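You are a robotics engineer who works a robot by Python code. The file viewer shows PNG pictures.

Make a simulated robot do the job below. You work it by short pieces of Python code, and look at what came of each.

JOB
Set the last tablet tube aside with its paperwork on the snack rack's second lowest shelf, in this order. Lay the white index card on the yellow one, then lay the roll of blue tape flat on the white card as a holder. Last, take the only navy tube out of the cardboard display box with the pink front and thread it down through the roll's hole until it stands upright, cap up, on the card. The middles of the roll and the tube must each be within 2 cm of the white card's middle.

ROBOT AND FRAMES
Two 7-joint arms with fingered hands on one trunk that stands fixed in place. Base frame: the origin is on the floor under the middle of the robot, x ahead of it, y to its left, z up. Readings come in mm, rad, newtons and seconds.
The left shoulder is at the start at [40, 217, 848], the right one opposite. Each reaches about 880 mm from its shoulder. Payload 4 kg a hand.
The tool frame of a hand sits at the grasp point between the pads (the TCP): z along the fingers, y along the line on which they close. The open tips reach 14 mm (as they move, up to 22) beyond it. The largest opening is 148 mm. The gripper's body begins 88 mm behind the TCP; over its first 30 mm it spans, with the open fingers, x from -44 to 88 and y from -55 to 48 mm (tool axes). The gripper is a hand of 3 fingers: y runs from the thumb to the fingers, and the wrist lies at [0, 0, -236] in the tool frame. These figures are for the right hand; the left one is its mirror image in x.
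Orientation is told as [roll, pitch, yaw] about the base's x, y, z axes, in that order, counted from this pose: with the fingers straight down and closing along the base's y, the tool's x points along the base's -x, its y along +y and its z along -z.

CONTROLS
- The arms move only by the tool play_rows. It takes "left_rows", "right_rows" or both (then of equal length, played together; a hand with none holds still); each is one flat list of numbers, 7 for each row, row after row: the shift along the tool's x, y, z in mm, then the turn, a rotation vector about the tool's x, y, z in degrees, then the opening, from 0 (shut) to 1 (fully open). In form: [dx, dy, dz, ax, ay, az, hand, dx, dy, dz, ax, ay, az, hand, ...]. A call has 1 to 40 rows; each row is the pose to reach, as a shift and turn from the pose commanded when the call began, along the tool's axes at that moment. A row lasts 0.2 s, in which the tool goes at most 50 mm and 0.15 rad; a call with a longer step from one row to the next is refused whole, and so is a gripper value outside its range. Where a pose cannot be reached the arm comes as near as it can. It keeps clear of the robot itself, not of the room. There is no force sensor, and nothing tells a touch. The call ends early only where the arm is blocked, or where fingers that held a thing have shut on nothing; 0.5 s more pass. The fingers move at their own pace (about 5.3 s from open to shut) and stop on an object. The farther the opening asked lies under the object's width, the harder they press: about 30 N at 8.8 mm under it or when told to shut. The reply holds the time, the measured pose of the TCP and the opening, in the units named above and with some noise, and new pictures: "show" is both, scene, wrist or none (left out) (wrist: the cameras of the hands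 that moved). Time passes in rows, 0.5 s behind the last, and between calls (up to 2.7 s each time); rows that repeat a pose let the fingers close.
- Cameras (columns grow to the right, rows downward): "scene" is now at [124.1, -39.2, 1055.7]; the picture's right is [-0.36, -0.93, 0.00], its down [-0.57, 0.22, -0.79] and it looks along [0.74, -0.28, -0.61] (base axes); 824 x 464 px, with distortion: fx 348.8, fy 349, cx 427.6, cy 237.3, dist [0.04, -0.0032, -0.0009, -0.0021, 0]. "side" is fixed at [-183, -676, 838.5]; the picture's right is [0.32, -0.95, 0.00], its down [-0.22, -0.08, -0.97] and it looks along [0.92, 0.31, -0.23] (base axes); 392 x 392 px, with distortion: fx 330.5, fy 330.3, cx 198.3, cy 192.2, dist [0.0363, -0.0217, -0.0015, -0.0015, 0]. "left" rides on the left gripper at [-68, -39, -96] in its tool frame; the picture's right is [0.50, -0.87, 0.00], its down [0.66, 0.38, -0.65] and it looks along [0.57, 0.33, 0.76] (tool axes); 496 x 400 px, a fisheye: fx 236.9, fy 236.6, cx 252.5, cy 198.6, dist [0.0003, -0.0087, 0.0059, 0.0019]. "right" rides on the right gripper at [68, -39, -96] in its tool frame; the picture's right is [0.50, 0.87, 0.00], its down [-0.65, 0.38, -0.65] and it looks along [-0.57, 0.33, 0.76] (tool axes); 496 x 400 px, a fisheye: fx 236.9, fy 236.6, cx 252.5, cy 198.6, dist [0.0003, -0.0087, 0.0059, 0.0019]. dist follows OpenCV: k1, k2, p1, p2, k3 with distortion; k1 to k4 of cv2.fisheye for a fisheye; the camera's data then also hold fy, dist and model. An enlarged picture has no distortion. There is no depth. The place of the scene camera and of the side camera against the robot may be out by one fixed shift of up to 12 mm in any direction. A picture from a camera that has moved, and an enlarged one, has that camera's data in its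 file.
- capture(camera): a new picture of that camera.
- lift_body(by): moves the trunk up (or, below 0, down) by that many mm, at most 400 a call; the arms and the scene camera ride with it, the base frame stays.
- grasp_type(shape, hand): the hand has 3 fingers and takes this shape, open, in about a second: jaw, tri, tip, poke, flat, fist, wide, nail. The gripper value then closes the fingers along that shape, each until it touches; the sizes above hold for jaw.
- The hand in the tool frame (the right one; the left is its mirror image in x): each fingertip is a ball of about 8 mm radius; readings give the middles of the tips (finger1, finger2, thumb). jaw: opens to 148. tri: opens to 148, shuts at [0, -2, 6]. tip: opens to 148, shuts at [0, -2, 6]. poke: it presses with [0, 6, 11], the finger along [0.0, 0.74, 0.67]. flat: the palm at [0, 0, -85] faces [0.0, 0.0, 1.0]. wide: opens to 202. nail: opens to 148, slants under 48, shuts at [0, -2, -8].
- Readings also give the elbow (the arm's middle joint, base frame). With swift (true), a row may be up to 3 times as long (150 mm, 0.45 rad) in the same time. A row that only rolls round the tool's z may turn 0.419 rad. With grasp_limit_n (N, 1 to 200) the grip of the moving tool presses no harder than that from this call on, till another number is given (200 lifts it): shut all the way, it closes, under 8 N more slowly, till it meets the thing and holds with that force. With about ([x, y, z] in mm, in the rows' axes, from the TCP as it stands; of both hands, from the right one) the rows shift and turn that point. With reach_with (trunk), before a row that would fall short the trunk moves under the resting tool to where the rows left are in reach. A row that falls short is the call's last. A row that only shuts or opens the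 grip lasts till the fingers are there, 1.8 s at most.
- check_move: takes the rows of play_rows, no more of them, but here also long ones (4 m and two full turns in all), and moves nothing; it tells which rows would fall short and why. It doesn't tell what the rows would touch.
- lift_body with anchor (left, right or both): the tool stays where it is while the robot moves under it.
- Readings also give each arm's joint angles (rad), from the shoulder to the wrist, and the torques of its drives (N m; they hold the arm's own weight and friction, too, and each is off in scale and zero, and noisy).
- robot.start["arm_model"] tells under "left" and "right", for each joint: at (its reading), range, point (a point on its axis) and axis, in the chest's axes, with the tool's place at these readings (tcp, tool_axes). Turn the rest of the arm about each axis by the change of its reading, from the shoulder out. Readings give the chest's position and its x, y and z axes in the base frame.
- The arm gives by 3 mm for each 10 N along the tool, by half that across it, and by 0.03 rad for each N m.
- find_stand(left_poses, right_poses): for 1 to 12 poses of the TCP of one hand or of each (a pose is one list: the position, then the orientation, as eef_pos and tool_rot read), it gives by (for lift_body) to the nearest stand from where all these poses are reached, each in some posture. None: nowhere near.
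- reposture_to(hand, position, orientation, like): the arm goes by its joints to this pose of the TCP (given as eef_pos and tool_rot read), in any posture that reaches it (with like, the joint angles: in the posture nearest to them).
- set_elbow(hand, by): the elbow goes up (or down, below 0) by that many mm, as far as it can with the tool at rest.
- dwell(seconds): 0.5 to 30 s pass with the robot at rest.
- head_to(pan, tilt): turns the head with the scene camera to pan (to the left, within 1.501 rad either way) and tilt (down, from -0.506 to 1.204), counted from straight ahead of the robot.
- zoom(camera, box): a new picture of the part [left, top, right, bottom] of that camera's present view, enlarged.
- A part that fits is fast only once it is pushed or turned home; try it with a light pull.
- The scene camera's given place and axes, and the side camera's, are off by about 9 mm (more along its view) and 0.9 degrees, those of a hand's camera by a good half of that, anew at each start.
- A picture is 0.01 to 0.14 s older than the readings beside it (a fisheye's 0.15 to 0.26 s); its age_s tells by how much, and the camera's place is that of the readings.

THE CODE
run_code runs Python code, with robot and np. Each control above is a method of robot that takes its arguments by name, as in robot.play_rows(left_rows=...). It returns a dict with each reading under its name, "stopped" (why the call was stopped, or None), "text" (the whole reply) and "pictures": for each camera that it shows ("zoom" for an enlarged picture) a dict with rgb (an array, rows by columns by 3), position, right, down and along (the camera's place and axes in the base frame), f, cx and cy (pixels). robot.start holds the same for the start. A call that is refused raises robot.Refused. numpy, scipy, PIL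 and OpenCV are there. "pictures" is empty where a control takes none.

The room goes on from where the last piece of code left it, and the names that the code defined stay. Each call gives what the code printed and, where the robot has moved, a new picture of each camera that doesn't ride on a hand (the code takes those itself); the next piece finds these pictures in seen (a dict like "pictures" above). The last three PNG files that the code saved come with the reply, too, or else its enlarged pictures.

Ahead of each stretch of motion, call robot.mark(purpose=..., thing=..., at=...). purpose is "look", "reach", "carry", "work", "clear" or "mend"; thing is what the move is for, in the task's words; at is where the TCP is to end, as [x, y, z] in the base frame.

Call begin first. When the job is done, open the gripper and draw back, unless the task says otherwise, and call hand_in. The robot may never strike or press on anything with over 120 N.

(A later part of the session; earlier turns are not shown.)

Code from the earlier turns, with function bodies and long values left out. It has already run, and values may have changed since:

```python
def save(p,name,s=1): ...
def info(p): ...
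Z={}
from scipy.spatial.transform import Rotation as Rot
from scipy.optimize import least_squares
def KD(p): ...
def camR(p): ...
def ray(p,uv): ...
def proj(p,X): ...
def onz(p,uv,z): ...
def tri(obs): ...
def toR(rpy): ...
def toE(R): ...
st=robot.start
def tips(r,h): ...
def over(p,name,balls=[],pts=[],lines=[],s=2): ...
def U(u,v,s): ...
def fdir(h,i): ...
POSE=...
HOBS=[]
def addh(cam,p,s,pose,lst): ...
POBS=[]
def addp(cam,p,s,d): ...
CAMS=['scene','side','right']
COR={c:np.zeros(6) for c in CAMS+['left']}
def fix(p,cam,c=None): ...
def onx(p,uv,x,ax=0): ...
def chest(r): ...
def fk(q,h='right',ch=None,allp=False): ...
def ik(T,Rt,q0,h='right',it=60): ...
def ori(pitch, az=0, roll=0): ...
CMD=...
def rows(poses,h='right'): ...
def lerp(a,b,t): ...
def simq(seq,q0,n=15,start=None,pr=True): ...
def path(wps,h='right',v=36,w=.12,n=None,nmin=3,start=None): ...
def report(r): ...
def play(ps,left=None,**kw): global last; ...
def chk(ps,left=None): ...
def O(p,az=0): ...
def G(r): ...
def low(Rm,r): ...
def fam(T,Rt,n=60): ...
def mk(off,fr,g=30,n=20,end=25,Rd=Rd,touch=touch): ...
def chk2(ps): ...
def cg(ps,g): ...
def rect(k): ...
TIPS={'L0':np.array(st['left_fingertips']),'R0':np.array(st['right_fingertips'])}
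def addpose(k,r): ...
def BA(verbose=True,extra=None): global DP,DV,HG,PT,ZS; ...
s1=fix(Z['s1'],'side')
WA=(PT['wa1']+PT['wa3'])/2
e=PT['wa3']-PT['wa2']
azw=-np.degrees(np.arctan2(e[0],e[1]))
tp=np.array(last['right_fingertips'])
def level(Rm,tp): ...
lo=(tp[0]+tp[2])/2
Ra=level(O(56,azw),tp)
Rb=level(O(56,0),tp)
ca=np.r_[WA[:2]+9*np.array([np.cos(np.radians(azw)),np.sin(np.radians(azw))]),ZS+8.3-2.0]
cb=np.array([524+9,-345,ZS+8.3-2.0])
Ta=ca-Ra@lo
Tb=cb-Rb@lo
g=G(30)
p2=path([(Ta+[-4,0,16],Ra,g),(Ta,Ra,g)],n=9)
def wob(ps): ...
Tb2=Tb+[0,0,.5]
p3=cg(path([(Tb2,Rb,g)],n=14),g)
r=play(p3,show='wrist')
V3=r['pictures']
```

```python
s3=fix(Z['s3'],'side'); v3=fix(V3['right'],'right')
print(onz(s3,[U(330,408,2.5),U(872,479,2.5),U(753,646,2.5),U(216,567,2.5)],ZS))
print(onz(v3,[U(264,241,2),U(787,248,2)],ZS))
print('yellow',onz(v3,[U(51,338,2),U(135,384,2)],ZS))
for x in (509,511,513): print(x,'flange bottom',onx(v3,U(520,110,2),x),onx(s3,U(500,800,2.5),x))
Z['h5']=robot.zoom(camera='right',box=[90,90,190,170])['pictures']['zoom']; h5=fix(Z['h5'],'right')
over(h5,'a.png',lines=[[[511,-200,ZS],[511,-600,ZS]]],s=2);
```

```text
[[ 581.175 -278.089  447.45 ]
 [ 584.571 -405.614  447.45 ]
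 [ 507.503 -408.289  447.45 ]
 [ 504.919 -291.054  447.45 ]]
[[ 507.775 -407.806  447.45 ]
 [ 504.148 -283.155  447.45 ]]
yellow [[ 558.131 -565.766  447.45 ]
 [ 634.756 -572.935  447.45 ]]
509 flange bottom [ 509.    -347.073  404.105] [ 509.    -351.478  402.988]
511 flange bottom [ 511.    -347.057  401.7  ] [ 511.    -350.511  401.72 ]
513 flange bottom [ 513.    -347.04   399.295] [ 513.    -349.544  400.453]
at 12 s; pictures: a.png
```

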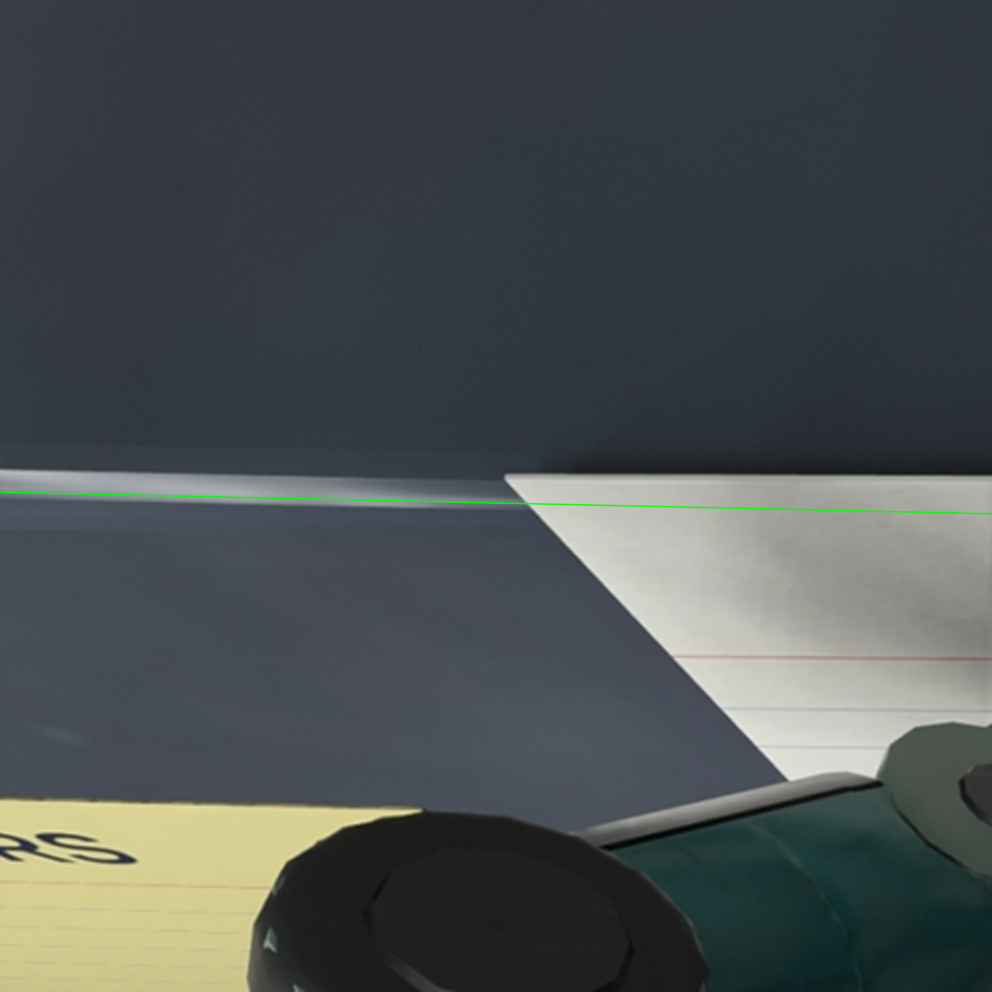

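```python
T0=CMD['right'][0].copy(); Rc=level(O(56,0),np.array(last['right_fingertips']))
Rc=lerp((T0,Rb,0),(T0,Rc,0),.5)[1]
pp=[(T0+d,Rm,g) for d,Rm in (([0,0,3],Rb),([1,0,7],Rb),([8,0,10],Rb),([19,1,10],Rc),([27,1,7],Rc),([29,1,3],Rc),([29,1,0],Rc),([28,1,-.3],Rc),([23,1,-.3],Rc),([15,1,-.3],Rc),([8,1,-.3],Rc),([5,1,-.3],Rc))]
if chk(pp):
    robot.mark(purpose='mend',thing='white index card',at=[float(v) for v in pp[-1][0]])
    r=play(pp,show='wrist'); V4=r['pictures']
    Z['s4']=robot.zoom(camera='side',box=[120,225,200,305])['pictures']['zoom']
    save(V4['right'],'a.png',2); save(Z['s4'],'b.png',2.5)
```

```text
12 rows: every row is in reach
t 14.8 stopped None pos [ 548.  -344.4  470.4] err [ 1.  -0.8  3.3] rot err deg [-0.42 -0.27 -0.24] w 43.5
 tips [[25.9, 15.0, 5.3], [-26.1, 14.9, 5.8], [0.4, -28.8, 6.2]] -> [[538.8, -318.7, 457.0], [576.1, -344.4, 482.5], [539.2, -369.4, 457.5]]
 q [1.585, -0.335, 2.239, 1.881, 2.145, 1.257, -0.26] tau [22.25, -2.42, -3.59, 1.28, -0.1, -0.11, -0.2] elbow [393.4, -119.7, 833.9] chest [3.9, 0.9, 849.2]
at 15 s; pictures: scene, side, a.png, b.png
```

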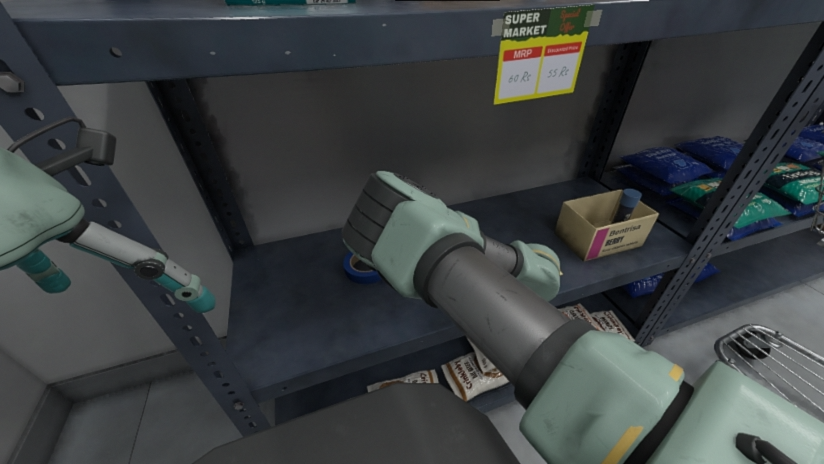

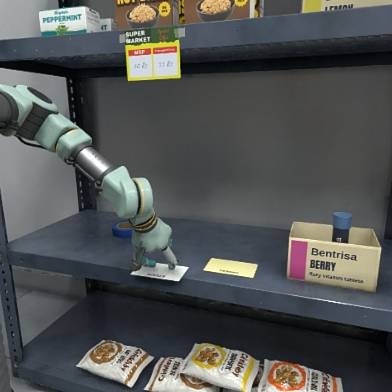

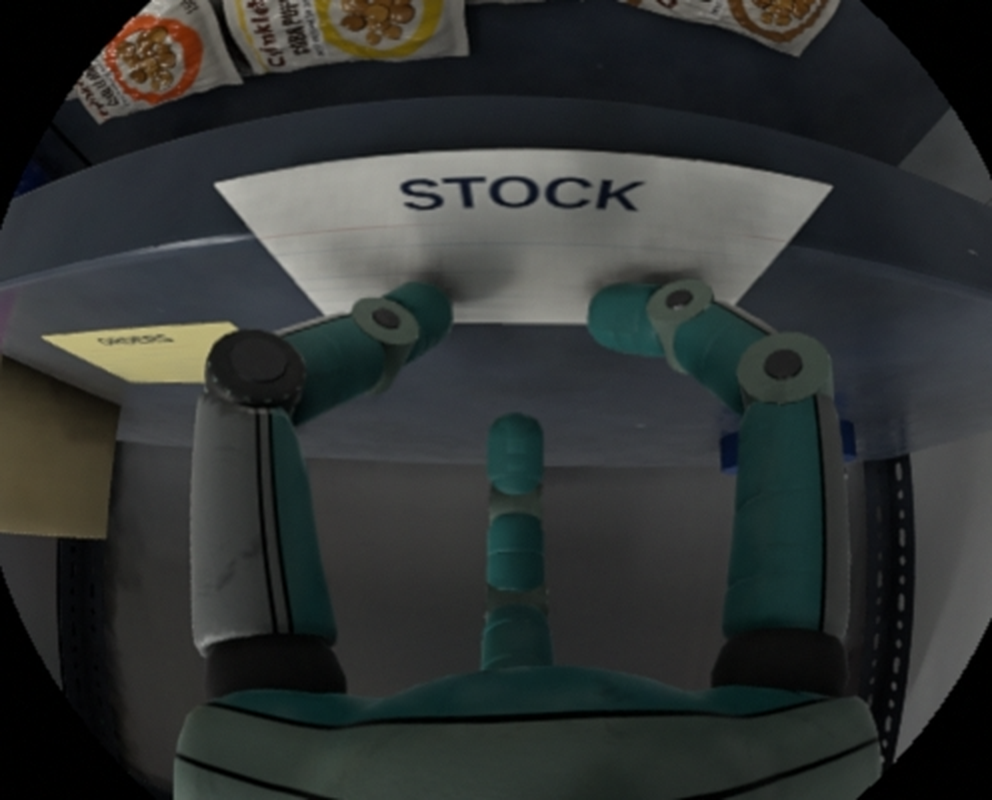

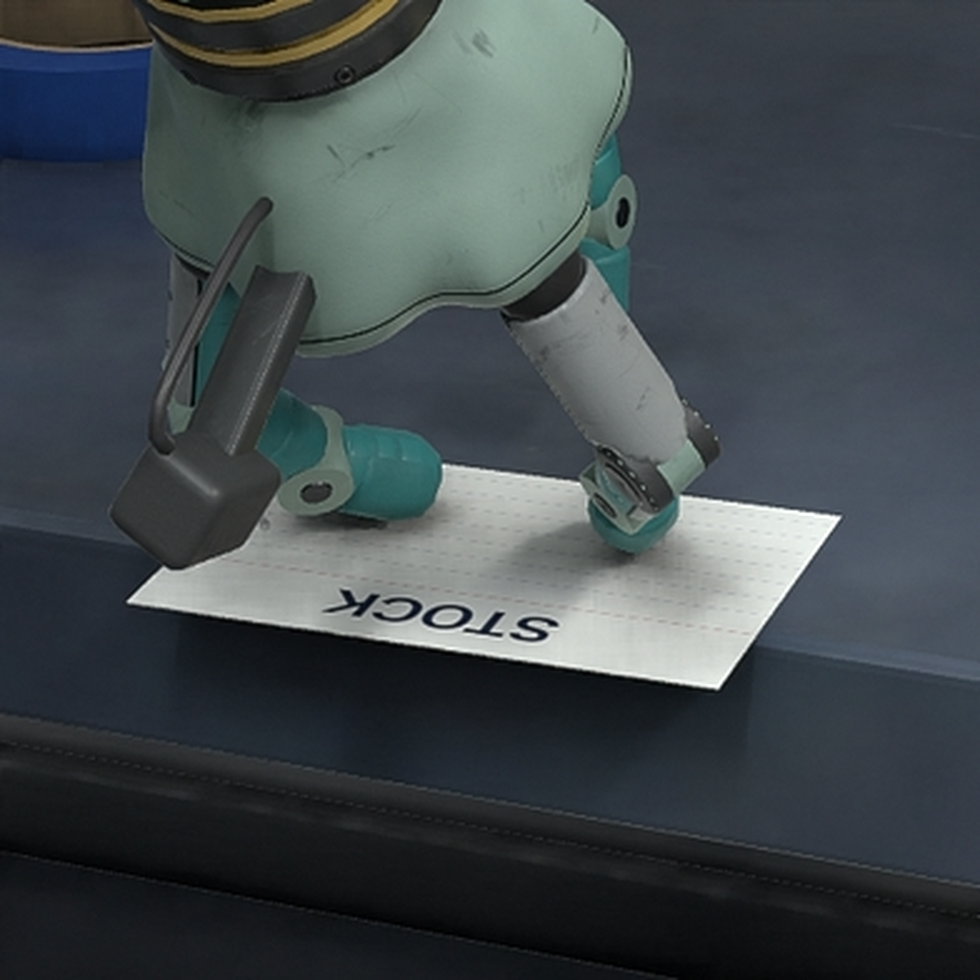

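```python
s4=fix(Z['s4'],'side'); v4=fix(V4['right'],'right')
Wc=onz(s4,[U(841,516,2.5),U(720,690,2.5),U(126,602,2.5)],ZS); print(Wc); print(onz(v4,[U(214,184,2),U(833,186,2)],ZS))
yw=(Wc[1,1]+Wc[2,1])/2; print(yw)
def LW(x,y,z,p,az=0,r=30): Rm=O(p,az); return (np.array([x,y,z])-low(Rm,r),Rm,G(r))
for pe in (16,12,8):
    Rp=O(pe,1); Tp=np.array([498,yw,446])-6*Rp[:,2]
    p4=cg(path([LW(534,yw,467,55),LW(492,yw,468,46),LW(467,yw,457,34),LW(468,yw,435,pe+6,1),(Tp,Rp,g)],v=16,w=.075),g)
    print(pe); chk(wob(p4)); chk(p4)
q=simq(p4,last['right_joint angles'],n=1)
```

```text
[[ 566.024 -405.318  447.45 ]
 [ 489.173 -408.62   447.45 ]
 [ 485.752 -281.135  447.45 ]]
[[ 490.677 -408.534  447.45 ]
 [ 486.226 -282.722  447.45 ]]
-344.8776544134529
16
15 rows: every row is in reach
15 rows: every row is in reach
12
16 rows: every row is in reach
16 rows: every row is in reach
8
18 rows: every row is in reach
18 rows: every row is in reach
[ 547. -344.  469.] [ 1.59 -0.33  2.24  1.88  2.13  1.25 -0.25] 0.0 elbow [ 393. -121.  834.] wrist [ 415. -341.  664.]
[ 546. -344.  475.] [ 1.6  -0.33  2.24  1.89  2.12  1.27 -0.26] 0.0 elbow [ 394. -122.  839.] wrist [ 412. -343.  670.]
[ 542. -345.  481.] [ 1.61 -0.33  2.24  1.92  2.11  1.31 -0.29] 0.0 elbow [ 394. -123.  842.] wrist [ 407. -345.  673.]
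[ 533. -345.  482.] [ 1.6  -0.32  2.25  1.96  2.14  1.38 -0.37] 0.0 elbow [ 394. -123.  839.] wrist [ 392. -346.  670.]
[ 516. -345.  482.] [ 1.58 -0.32  2.26  2.04  2.19  1.51 -0.5 ] 0.0 elbow [ 394. -123.  830.] wrist [ 364. -346.  663.]
[ 500. -345.  483.] [ 1.54 -0.32  2.28  2.11  2.24  1.65 -0.63] 0.0 elbow [ 394. -126.  817.] wrist [ 337. -345.  653.]
[ 487. -345.  481.] [ 1.5  -0.3   2.3   2.16  2.27  1.8  -0.74] 0.0 elbow [ 393. -129.  800.] wrist [ 314. -345.  641.]
[ 476. -345.  477.] [ 1.43 -0.29  2.32  2.18  2.29  1.97 -0.85] 0.0 elbow [ 390. -134.  778.] wrist [ 292. -345.  624.]
[ 471. -345.  473.] [ 1.37 -0.28  2.33  2.18  2.32  2.1  -0.94] 0.0 elbow [ 386. -136.  755.] wrist [ 276. -345.  605.]
[ 469. -345.  469.] [ 1.31 -0.28  2.34  2.15  2.35  2.21 -0.99] 0.0 elbow [ 380. -138.  735.] wrist [ 265. -345.  587.]
[ 468. -345.  464.] [ 1.25 -0.27  2.34  2.11  2.38  2.31 -1.04] 0.0 elbow [ 373. -140.  714.] wrist [ 256. -346.  567.]
[ 467. -345.  459.] [ 1.19 -0.27  2.34  2.07  2.42  2.4  -1.09] 0.0 elbow [ 364. -141.  694.] wrist [ 248. -347.  546.]
[ 466. -345.  454.] [ 1.13 -0.27  2.34  2.02  2.47  2.47 -1.12] 0.0 elbow [ 356. -142.  676.] wrist [ 242. -348.  526.]
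[ 466. -345.  451.] [ 1.09 -0.26  2.35  1.97  2.51  2.52 -1.15] 0.0 elbow [ 348. -143.  662.] wrist [ 237. -349.  508.]
[ 473. -345.  449.] [ 1.08 -0.25  2.36  1.91  2.54  2.52 -1.17] 0.0 elbow [ 346. -147.  658.] wrist [ 242. -349.  495.]
[ 483. -345.  448.] [ 1.08 -0.24  2.38  1.86  2.56  2.5  -1.18] 0.0 elbow [ 348. -153.  659.] wrist [ 251. -349.  486.]
[ 490. -345.  447.] [ 1.09 -0.23  2.39  1.83  2.57  2.48 -1.19] 0.0 elbow [ 350. -156.  660.] wrist [ 257. -349.  481.]
[ 492. -345.  447.] [ 1.09 -0.22  2.39  1.82  2.58  2.48 -1.19] 0.0 elbow [ 350. -157.  661.] wrist [ 259. -349.  480.]
at 15 s; pictures: scene, side
```

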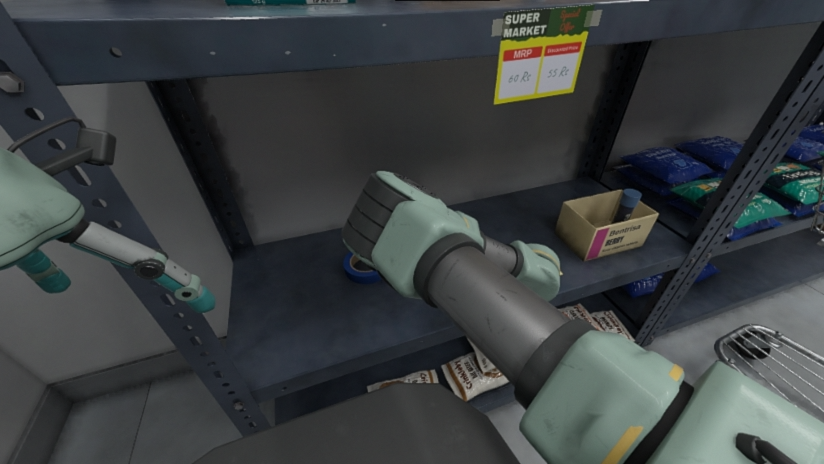

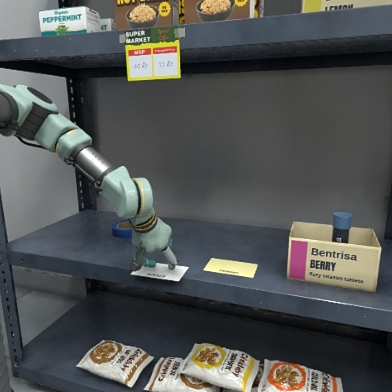

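```python
Rp=O(10,1); Tp=np.array([498,yw,445.5])-6*Rp[:,2]
p4=cg(path([LW(535,yw,468,55),LW(492,yw,470,46),LW(466,yw,458,34),LW(467,yw,435,16,1),(Tp,Rp,g)],v=16,w=.075,n=19),g)
if chk(p4):
    robot.mark(purpose='reach',thing='white index card',at=[float(v) for v in Tp])
    r=play(p4,show='wrist'); V5=r['pictures']
    Z['s5']=robot.zoom(camera='side',box=[110,225,200,315])['pictures']['zoom']
    B=[(x,8) for x in tips(last,'right')]; Wl=[Wc[0],Wc[1],Wc[2],Wc[0]+Wc[2]-Wc[1],Wc[0]]
    EL=[[510.5,-200,ZS],[510.5,-500,ZS]]
    over(fix(V5['right'],'right'),'a.png',B,lines=[Wl,EL],s=2); over(fix(Z['s5'],'side'),'b.png',B,lines=[Wl],s=2.5)
```

```text
19 rows: every row is in reach
t 19.2 stopped None pos [ 492.5 -344.4  448.9] err [0.4 0.6 2.4] rot err deg [-0.02  0.14  0.18] w 43.5
 tips [[26.4, 15.0, 5.7], [-26.1, 14.9, 5.8], [0.0, -30.5, 6.2]] -> [[494.9, -318.2, 432.8], [503.5, -344.3, 477.5], [496.5, -370.7, 432.8]]
 q [1.112, -0.223, 2.386, 1.857, 2.543, 2.468, -1.176] tau [19.82, -1.13, -3.22, 3.37, 0.98, 0.73, -0.33] elbow [355.9, -155.2, 666.6] chest [3.7, 1.3, 846.4]
at 19 s; pictures: scene, side, a.png, b.png
```

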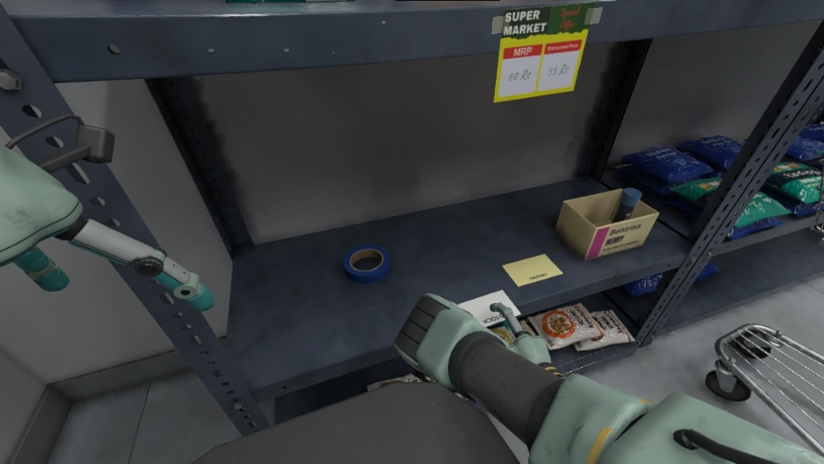

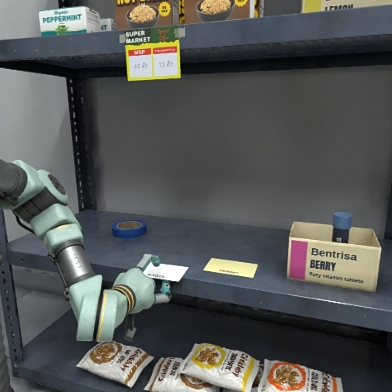

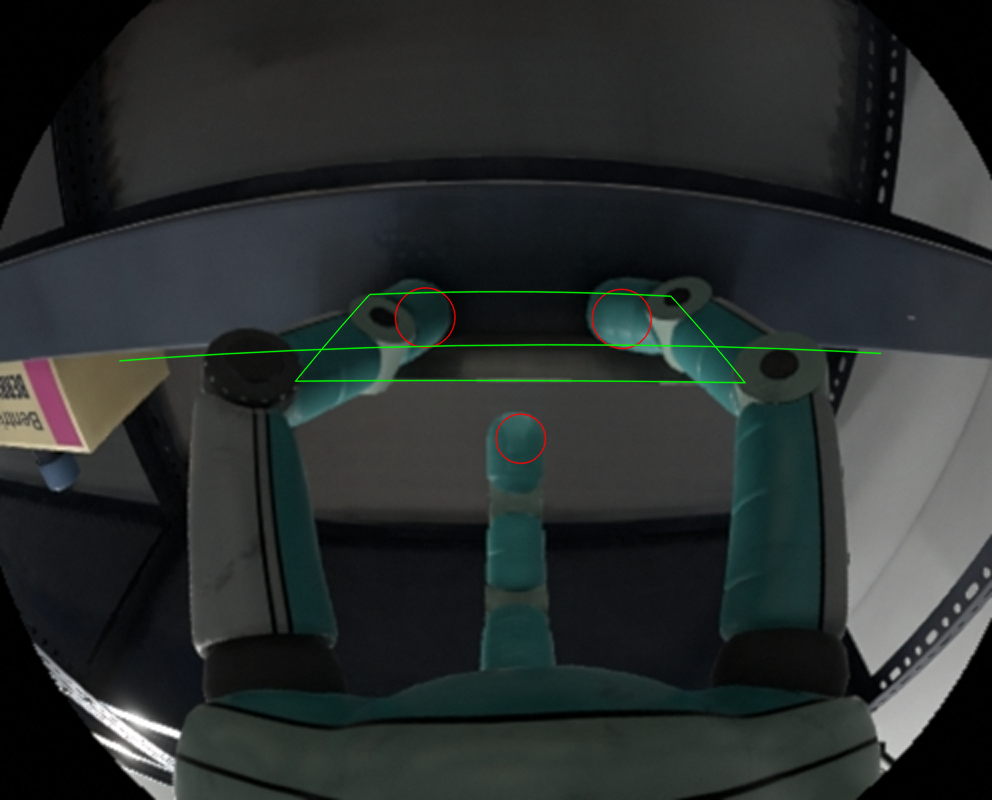

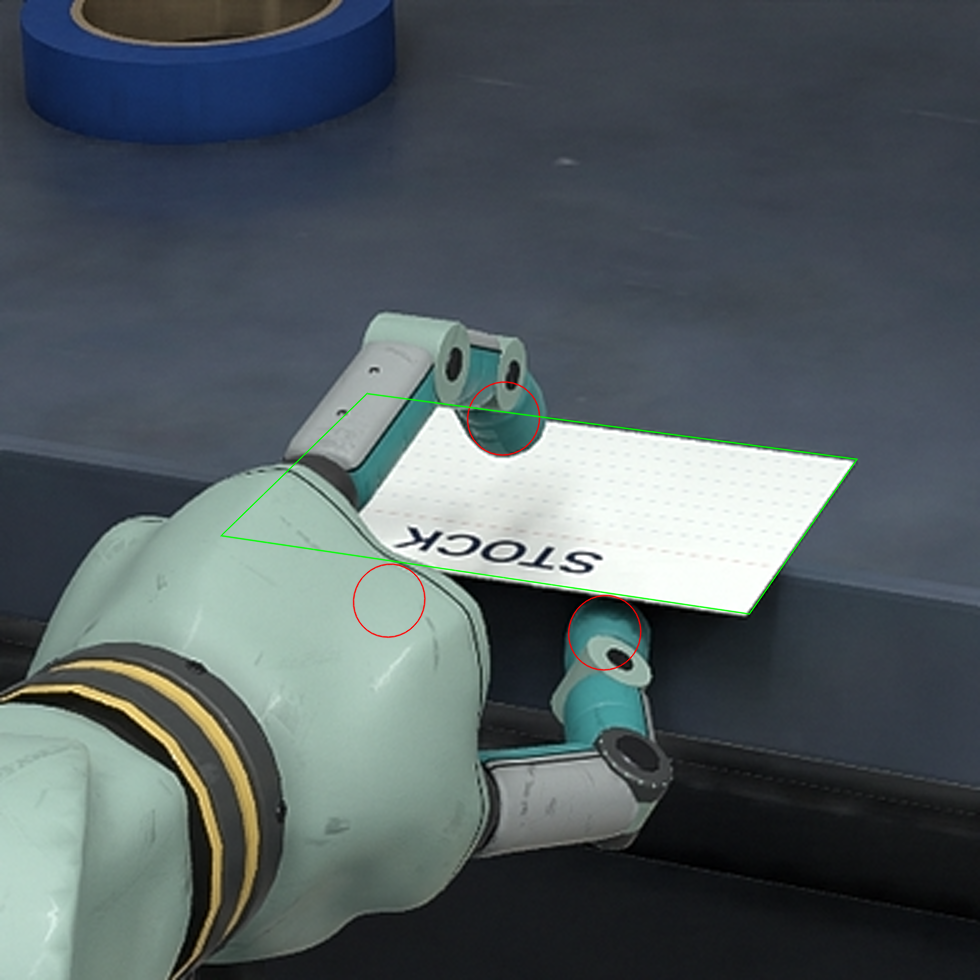

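```python
CMD['right'][0]=CMD['right'][0]+[0.4,0,1.4]
Tp2=CMD['right'][0]+[1,0,-1]
robot.mark(purpose='reach',thing='white index card',at=[float(v) for v in Tp2])
r=play([(Tp2,Rp,.24),(Tp2,Rp,0.0),(Tp2,Rp,0.0)],show='wrist',grasp_limit_n=8); V6=r['pictures']
Z['s6']=robot.zoom(camera='side',box=[120,235,200,315])['pictures']['zoom']
Z['c6']=robot.zoom(camera='scene',box=[430,270,560,345])['pictures']['zoom']
B=[(x,8) for x in tips(last,'right')]
over(fix(V6['right'],'right'),'a.png',B,lines=[Wl],s=2); over(fix(Z['s6'],'side'),'b.png',B,lines=[Wl],s=2.5); over(fix(Z['c6'],'scene'),'c.png',B,lines=[Wl],s=1.5);
```

```text
t 21.4 stopped None pos [ 493.  -345.8  446.9] err [-0.5 -0.8 -0. ] rot err deg [0.17 0.11 0.04] w 1.4
 tips [[5.4, 3.5, 4.6], [-8.0, 4.1, 4.8], [0.6, -8.1, 5.2]] -> [[496.9, -340.0, 443.2], [499.3, -346.2, 454.9], [497.4, -352.4, 441.5]]
 q [1.112, -0.222, 2.391, 1.85, 2.545, 2.463, -1.176] tau [19.64, -2.02, -3.37, 3.08, 1.03, 0.54, -0.34] elbow [355.9, -155.2, 666.6] chest [3.7, 1.3, 846.4]
at 21 s; pictures: scene, side, a.png, b.png, c.png
```

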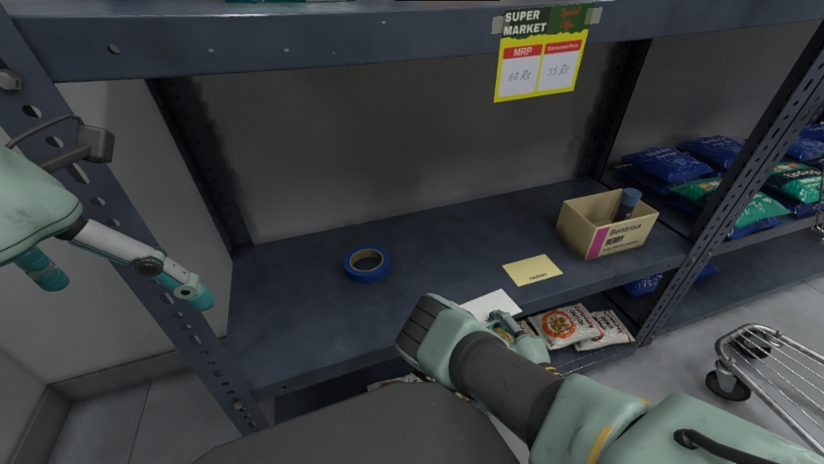

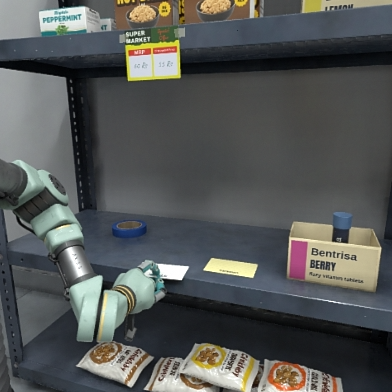

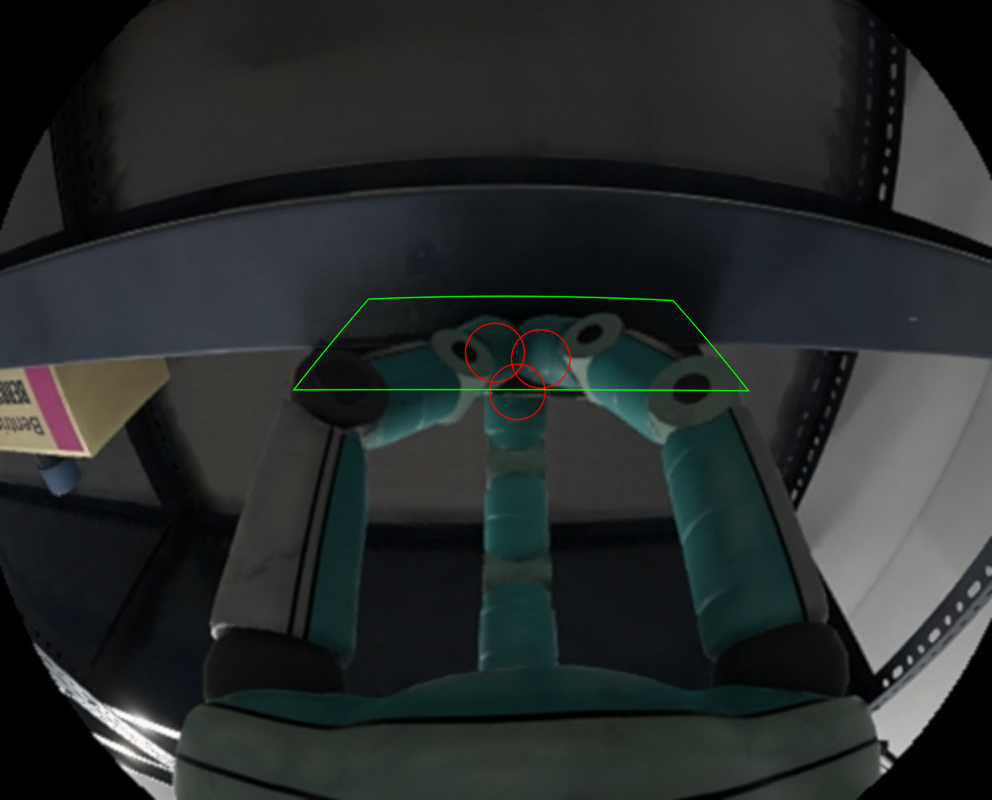

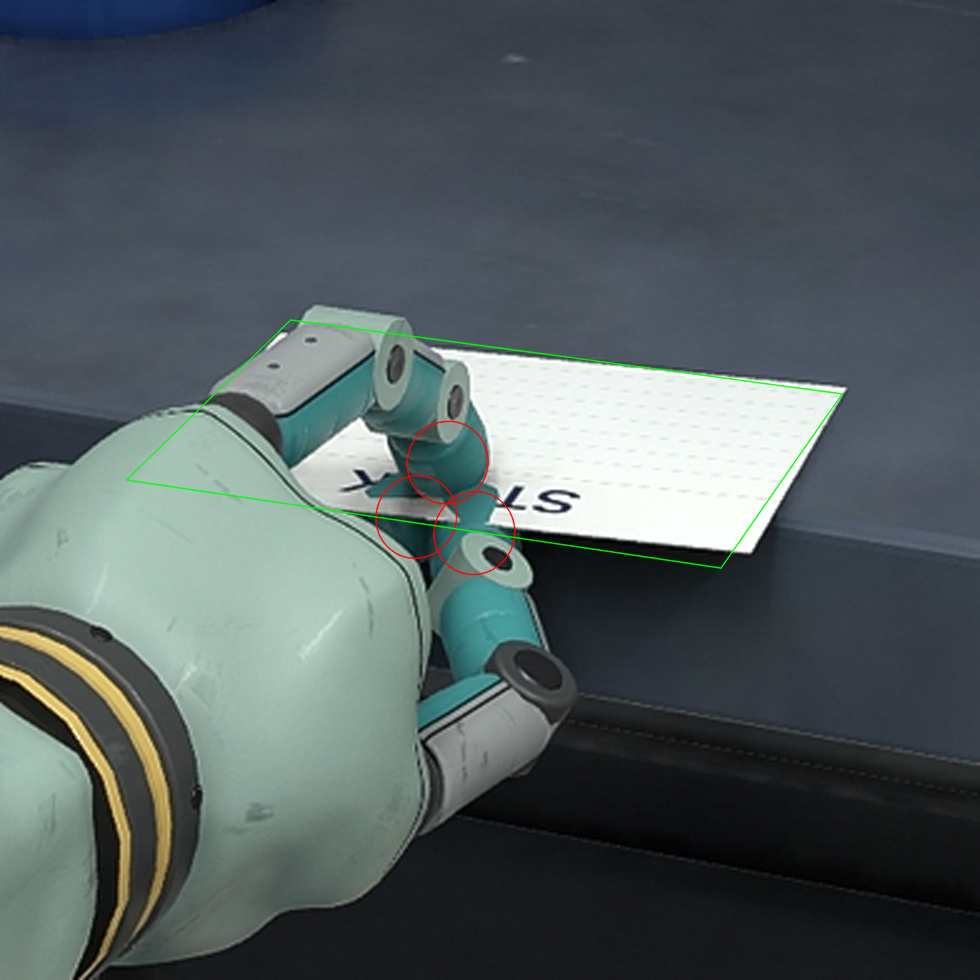

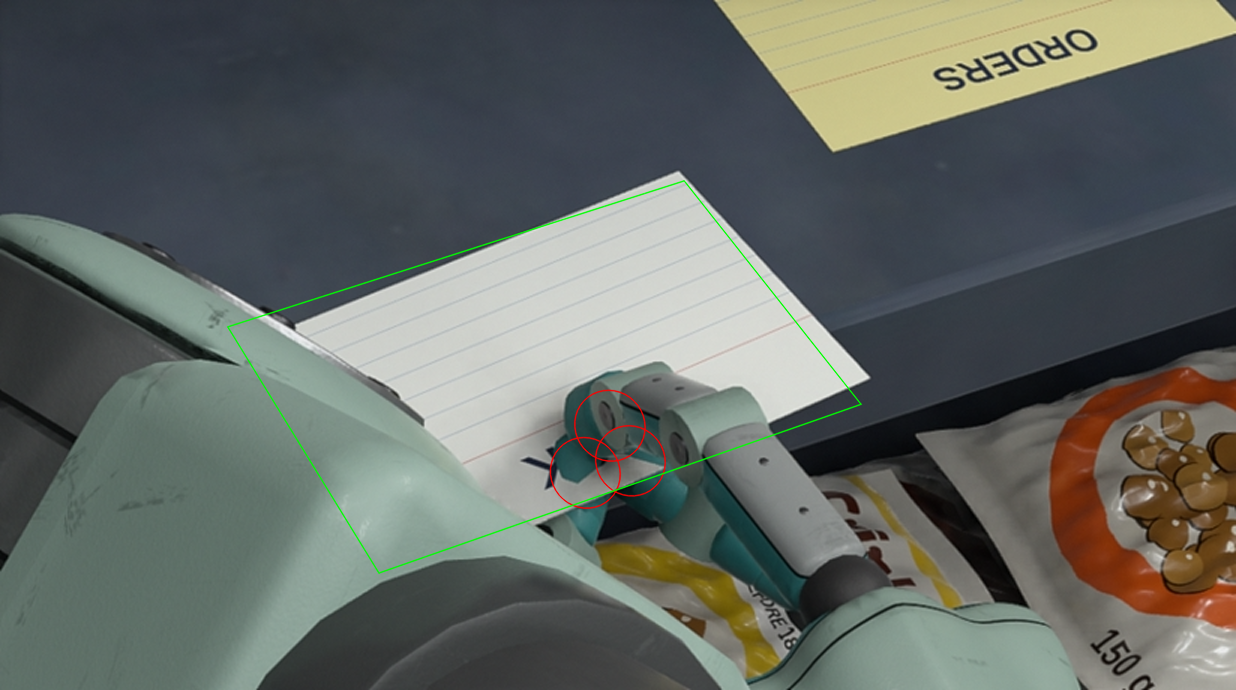

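```python
def PW(x,y,z,p,az=0,g=0.): Rm=O(p,az); return (np.array([x,y,z],float)-5*Rm[:,2],Rm,g)
p5=cg(path([PW(499,-345,462,10,1),PW(508,-352,490,14,0),PW(548,-430,522,29,-2),PW(582,-507,522,40,-3)],v=20,w=.07,n=19),0.)
chk(wob(p5))
if chk(p5):
    robot.mark(purpose='carry',thing='white index card',at=[582.,-507.,494.])
    r=play(p5,show='wrist'); V7=r['pictures']
    Z['s7']=robot.zoom(camera='side',box=[185,205,275,295])['pictures']['zoom']
    Z['c7']=robot.zoom(camera='scene',box=[475,215,615,300])['pictures']['zoom']
    save(V7['right'],'a.png',2); save(Z['s7'],'b.png',2.5); save(Z['c7'],'c.png',1.5)
```

```text
19 rows: every row is in reach
19 rows: every row is in reach
t 25.7 stopped None pos [ 577.5 -508.   523.9] err [-0.7 -1.2 -1.3] rot err deg [-0.19 -0.11 -0.04] w 1.1
 tips [[5.4, 3.5, 4.6], [-8.0, 4.1, 4.8], [0.6, -8.1, 5.2]] -> [[579.5, -502.4, 518.7], [586.9, -508.9, 527.7], [578.2, -514.8, 517.1]]
 q [1.553, 0.049, 2.122, 1.66, 2.101, 1.557, -0.433] tau [26.39, -1.42, -5.46, -0.46, 1.05, 0.32, -0.4] elbow [402.1, -260.6, 825.5] chest [4.7, 1.1, 846.6]
at 26 s; pictures: scene, side, a.png, b.png, c.png
```

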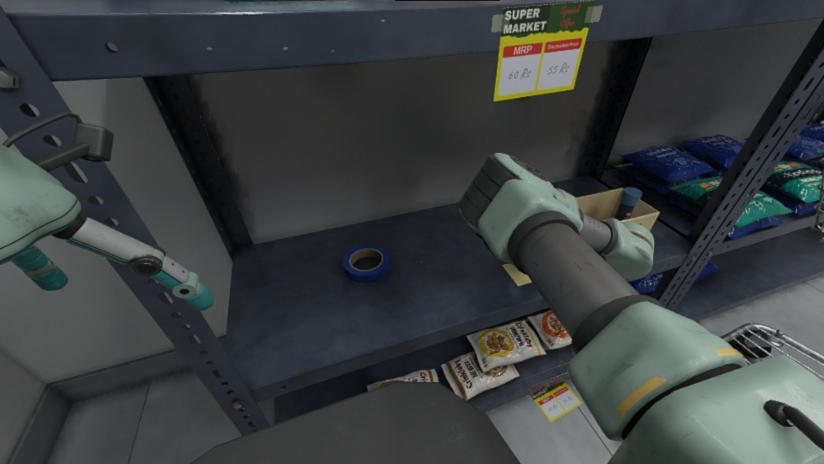

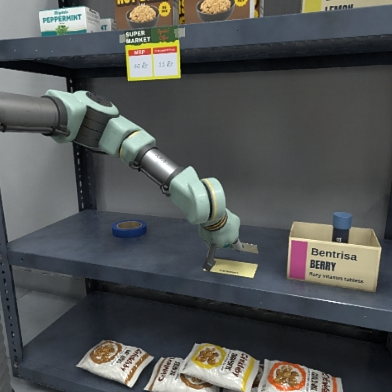

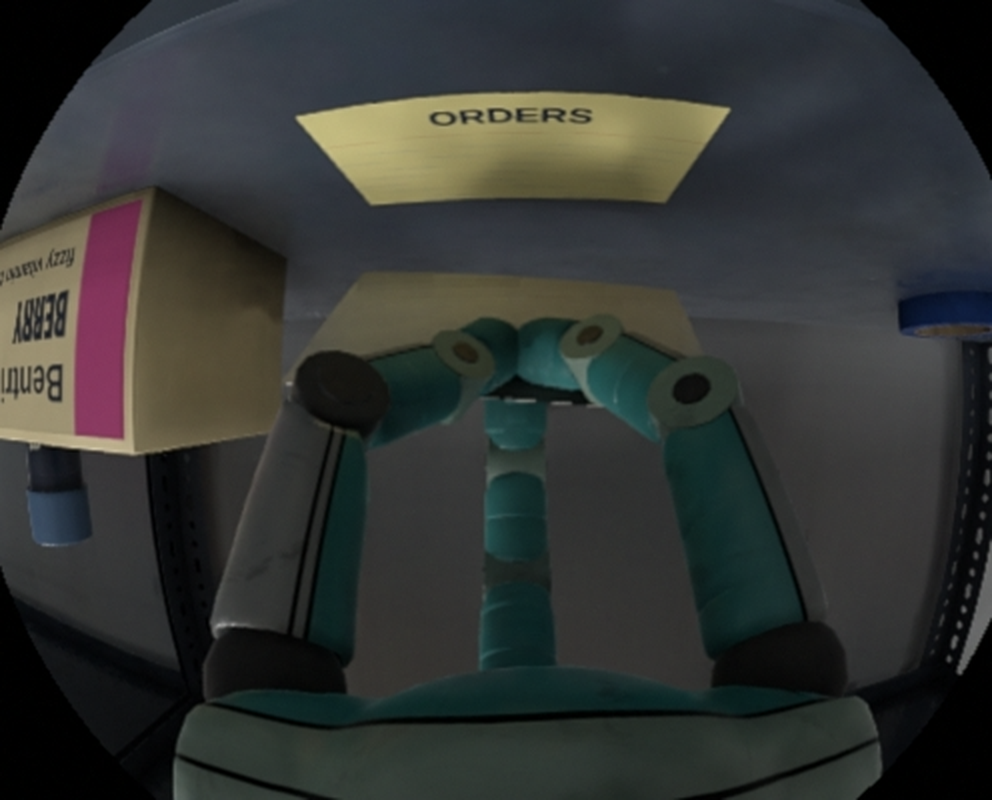

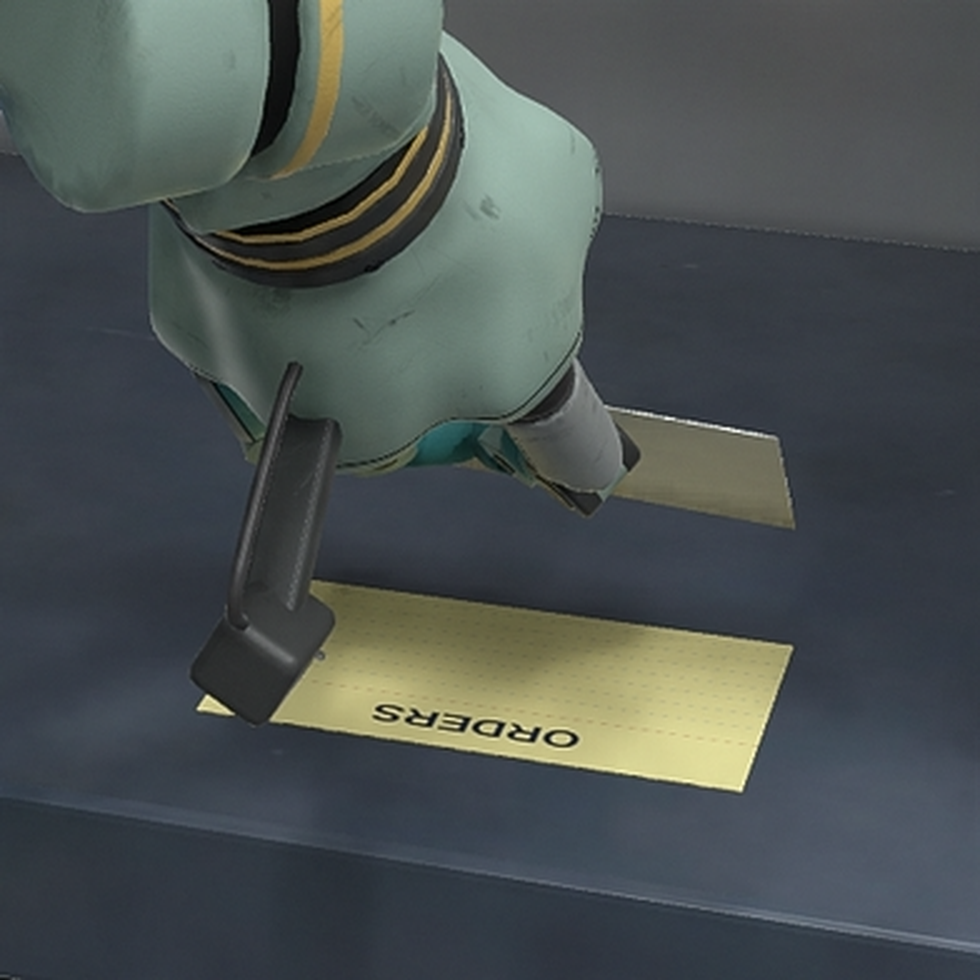

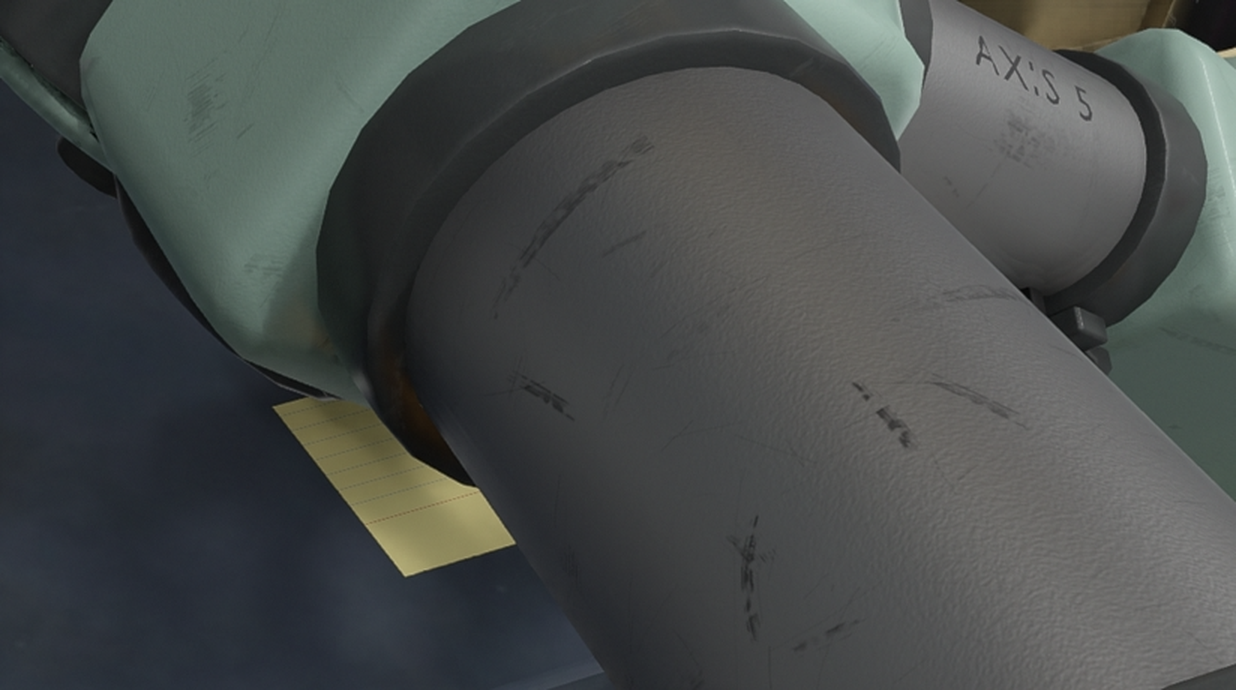

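```python
Z['h7']=robot.zoom(camera='right',box=[130,40,390,230])['pictures']['zoom']
s7=fix(Z['s7'],'side'); v7=fix(V7['right'],'right'); h7=fix(Z['h7'],'right')
print('yellow',onz(v7,[U(666,203,2),U(371,205,2),U(295,116,2),U(731,108,2)],ZS))
LOC=np.array([[38.1,63.5,0],[38.1,-63.5,0],[-38.1,-63.5,0],[-38.1,63.5,0]])
def fitcard(pts,edges,x0):
    def f(x):
        X=x[:3]+Rot.from_rotvec(x[3:]).apply(LOC); r=[]
        for p,i,uv in pts: r+=list(np.cross(ray(p,uv),X[i]-p['position']))
        for p,i,j,uv in edges:
            n=np.cross(ray(p,uv),X[j]-X[i]); r.append(n@(X[i]-p['position'])/np.linalg.norm(n))
        return r
    s=least_squares(f,x0); print('res',np.round(s.fun,1)); return s.x,s.x[:3]+Rot.from_rotvec(s.x[3:]).apply(LOC)
x,X=fitcard([(v7,0,U(675,290,2)),(v7,1,U(361,272,2)),(s7,1,U(795,529,2.5)),(s7,2,U(777,438,2.5))],[(v7,2,3,U(530,402,2)),(s7,2,3,U(612,409,2.5)),(s7,0,1,U(620,497,2.5)),(v7,1,2,U(305,348,2)),(v7,0,3,U(700,350,2))],[605,-508,505,0,.6,0])
print(x[:3],Rot.from_rotvec(x[3:]).as_euler('xyz',degrees=True)); print(X)
over(h7,'a.png',lines=[list(X)+[X[0]],rect('y')],s=2);
```

```text
yellow [[ 638.784 -446.064  447.45 ]
 [ 638.15  -573.619  447.45 ]
 [ 561.585 -573.135  447.45 ]
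 [ 561.713 -446.762  447.45 ]]
res [ 0.1 -0.4 -0.2  0.2  0.3  0.3 -0.4  0.2 -0.8  0.  -0.   0.   0.1  0.4 -0.3  0.2 -1. ]
[ 602.644 -511.171  507.497] [ 4.879 38.374  2.299]
[[ 633.302 -446.619  488.079]
 [ 631.678 -573.326  479.611]
 [ 571.987 -575.723  526.915]
 [ 573.611 -449.016  535.383]]
at 26 s; pictures: a.png
```

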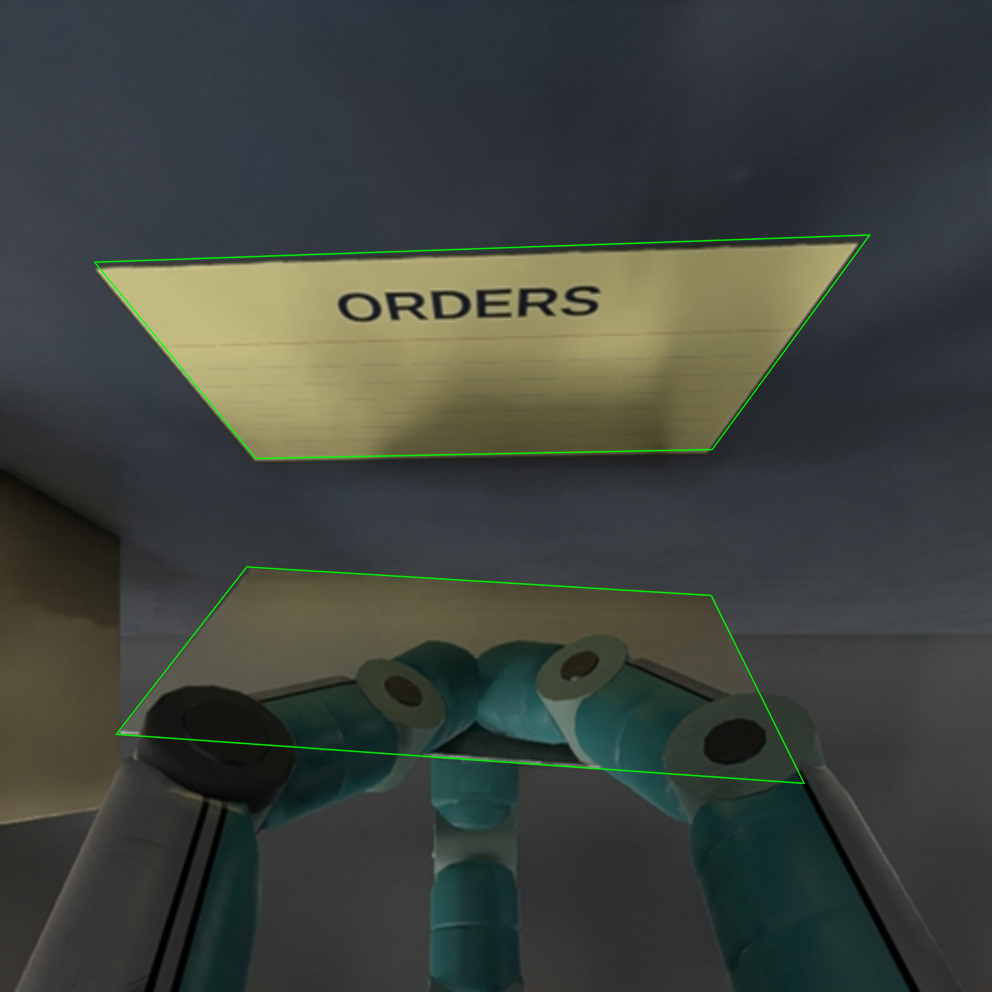

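```python
Rcard=Rot.from_rotvec(x[3:]).as_matrix(); foot=(X[0]+X[1])/2
Rn=Rot.from_euler('y',36,degrees=True).as_matrix(); dR=Rn@Rcard.T
Tnow=np.array(last['right_eef_pos']); footT=np.array([634.5,-509.5,ZS+.8])
Tn=footT+dR@(Tnow-foot); Rn_=dR@CMD['right'][1]; Tn=Tn+(CMD['right'][0]-Tnow)
print(Tn,toE(Rn_))
p6=cg(path([(Tn,Rn_,0.)],n=8),0.)
if chk(p6):
    robot.mark(purpose='carry',thing='white index card',at=[float(v) for v in Tn])
    r=play(p6,show='wrist'); V8=r['pictures']
    Z['s8']=robot.zoom(camera='side',box=[190,220,270,300])['pictures']['zoom']
    Z['h8']=robot.zoom(camera='right',box=[120,60,400,230])['pictures']['zoom']
    Xn=footT+(X-foot)@dR.T
    over(fix(Z['h8'],'right'),'a.png',lines=[list(Xn)+[Xn[0]]],s=2); over(fix(Z['s8'],'side'),'b.png',lines=[list(Xn)+[Xn[0]]],s=2.5)
```

```text
[ 578.494 -504.364  487.033] [ 0.512 -0.803 -0.755]
8 rows: every row is in reach
t 27.8 stopped None pos [ 578.2 -503.7  485.7] err [-0.3  0.7 -1.3] rot err deg [ 0.29  0.02 -0.18] w 1.1
 tips [[5.4, 3.5, 4.6], [-8.0, 4.1, 4.8], [0.6, -8.1, 5.2]] -> [[580.3, -498.4, 480.2], [587.4, -504.3, 489.9], [579.2, -510.9, 479.3]]
 q [1.449, 0.035, 2.152, 1.618, 2.265, 1.545, -0.513] tau [25.0, -0.67, -4.89, 0.22, 1.14, 0.35, -0.26] elbow [395.5, -255.5, 784.8] chest [4.8, 1.2, 846.7]
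at 28 s; pictures: scene, side, a.png, b.png
```

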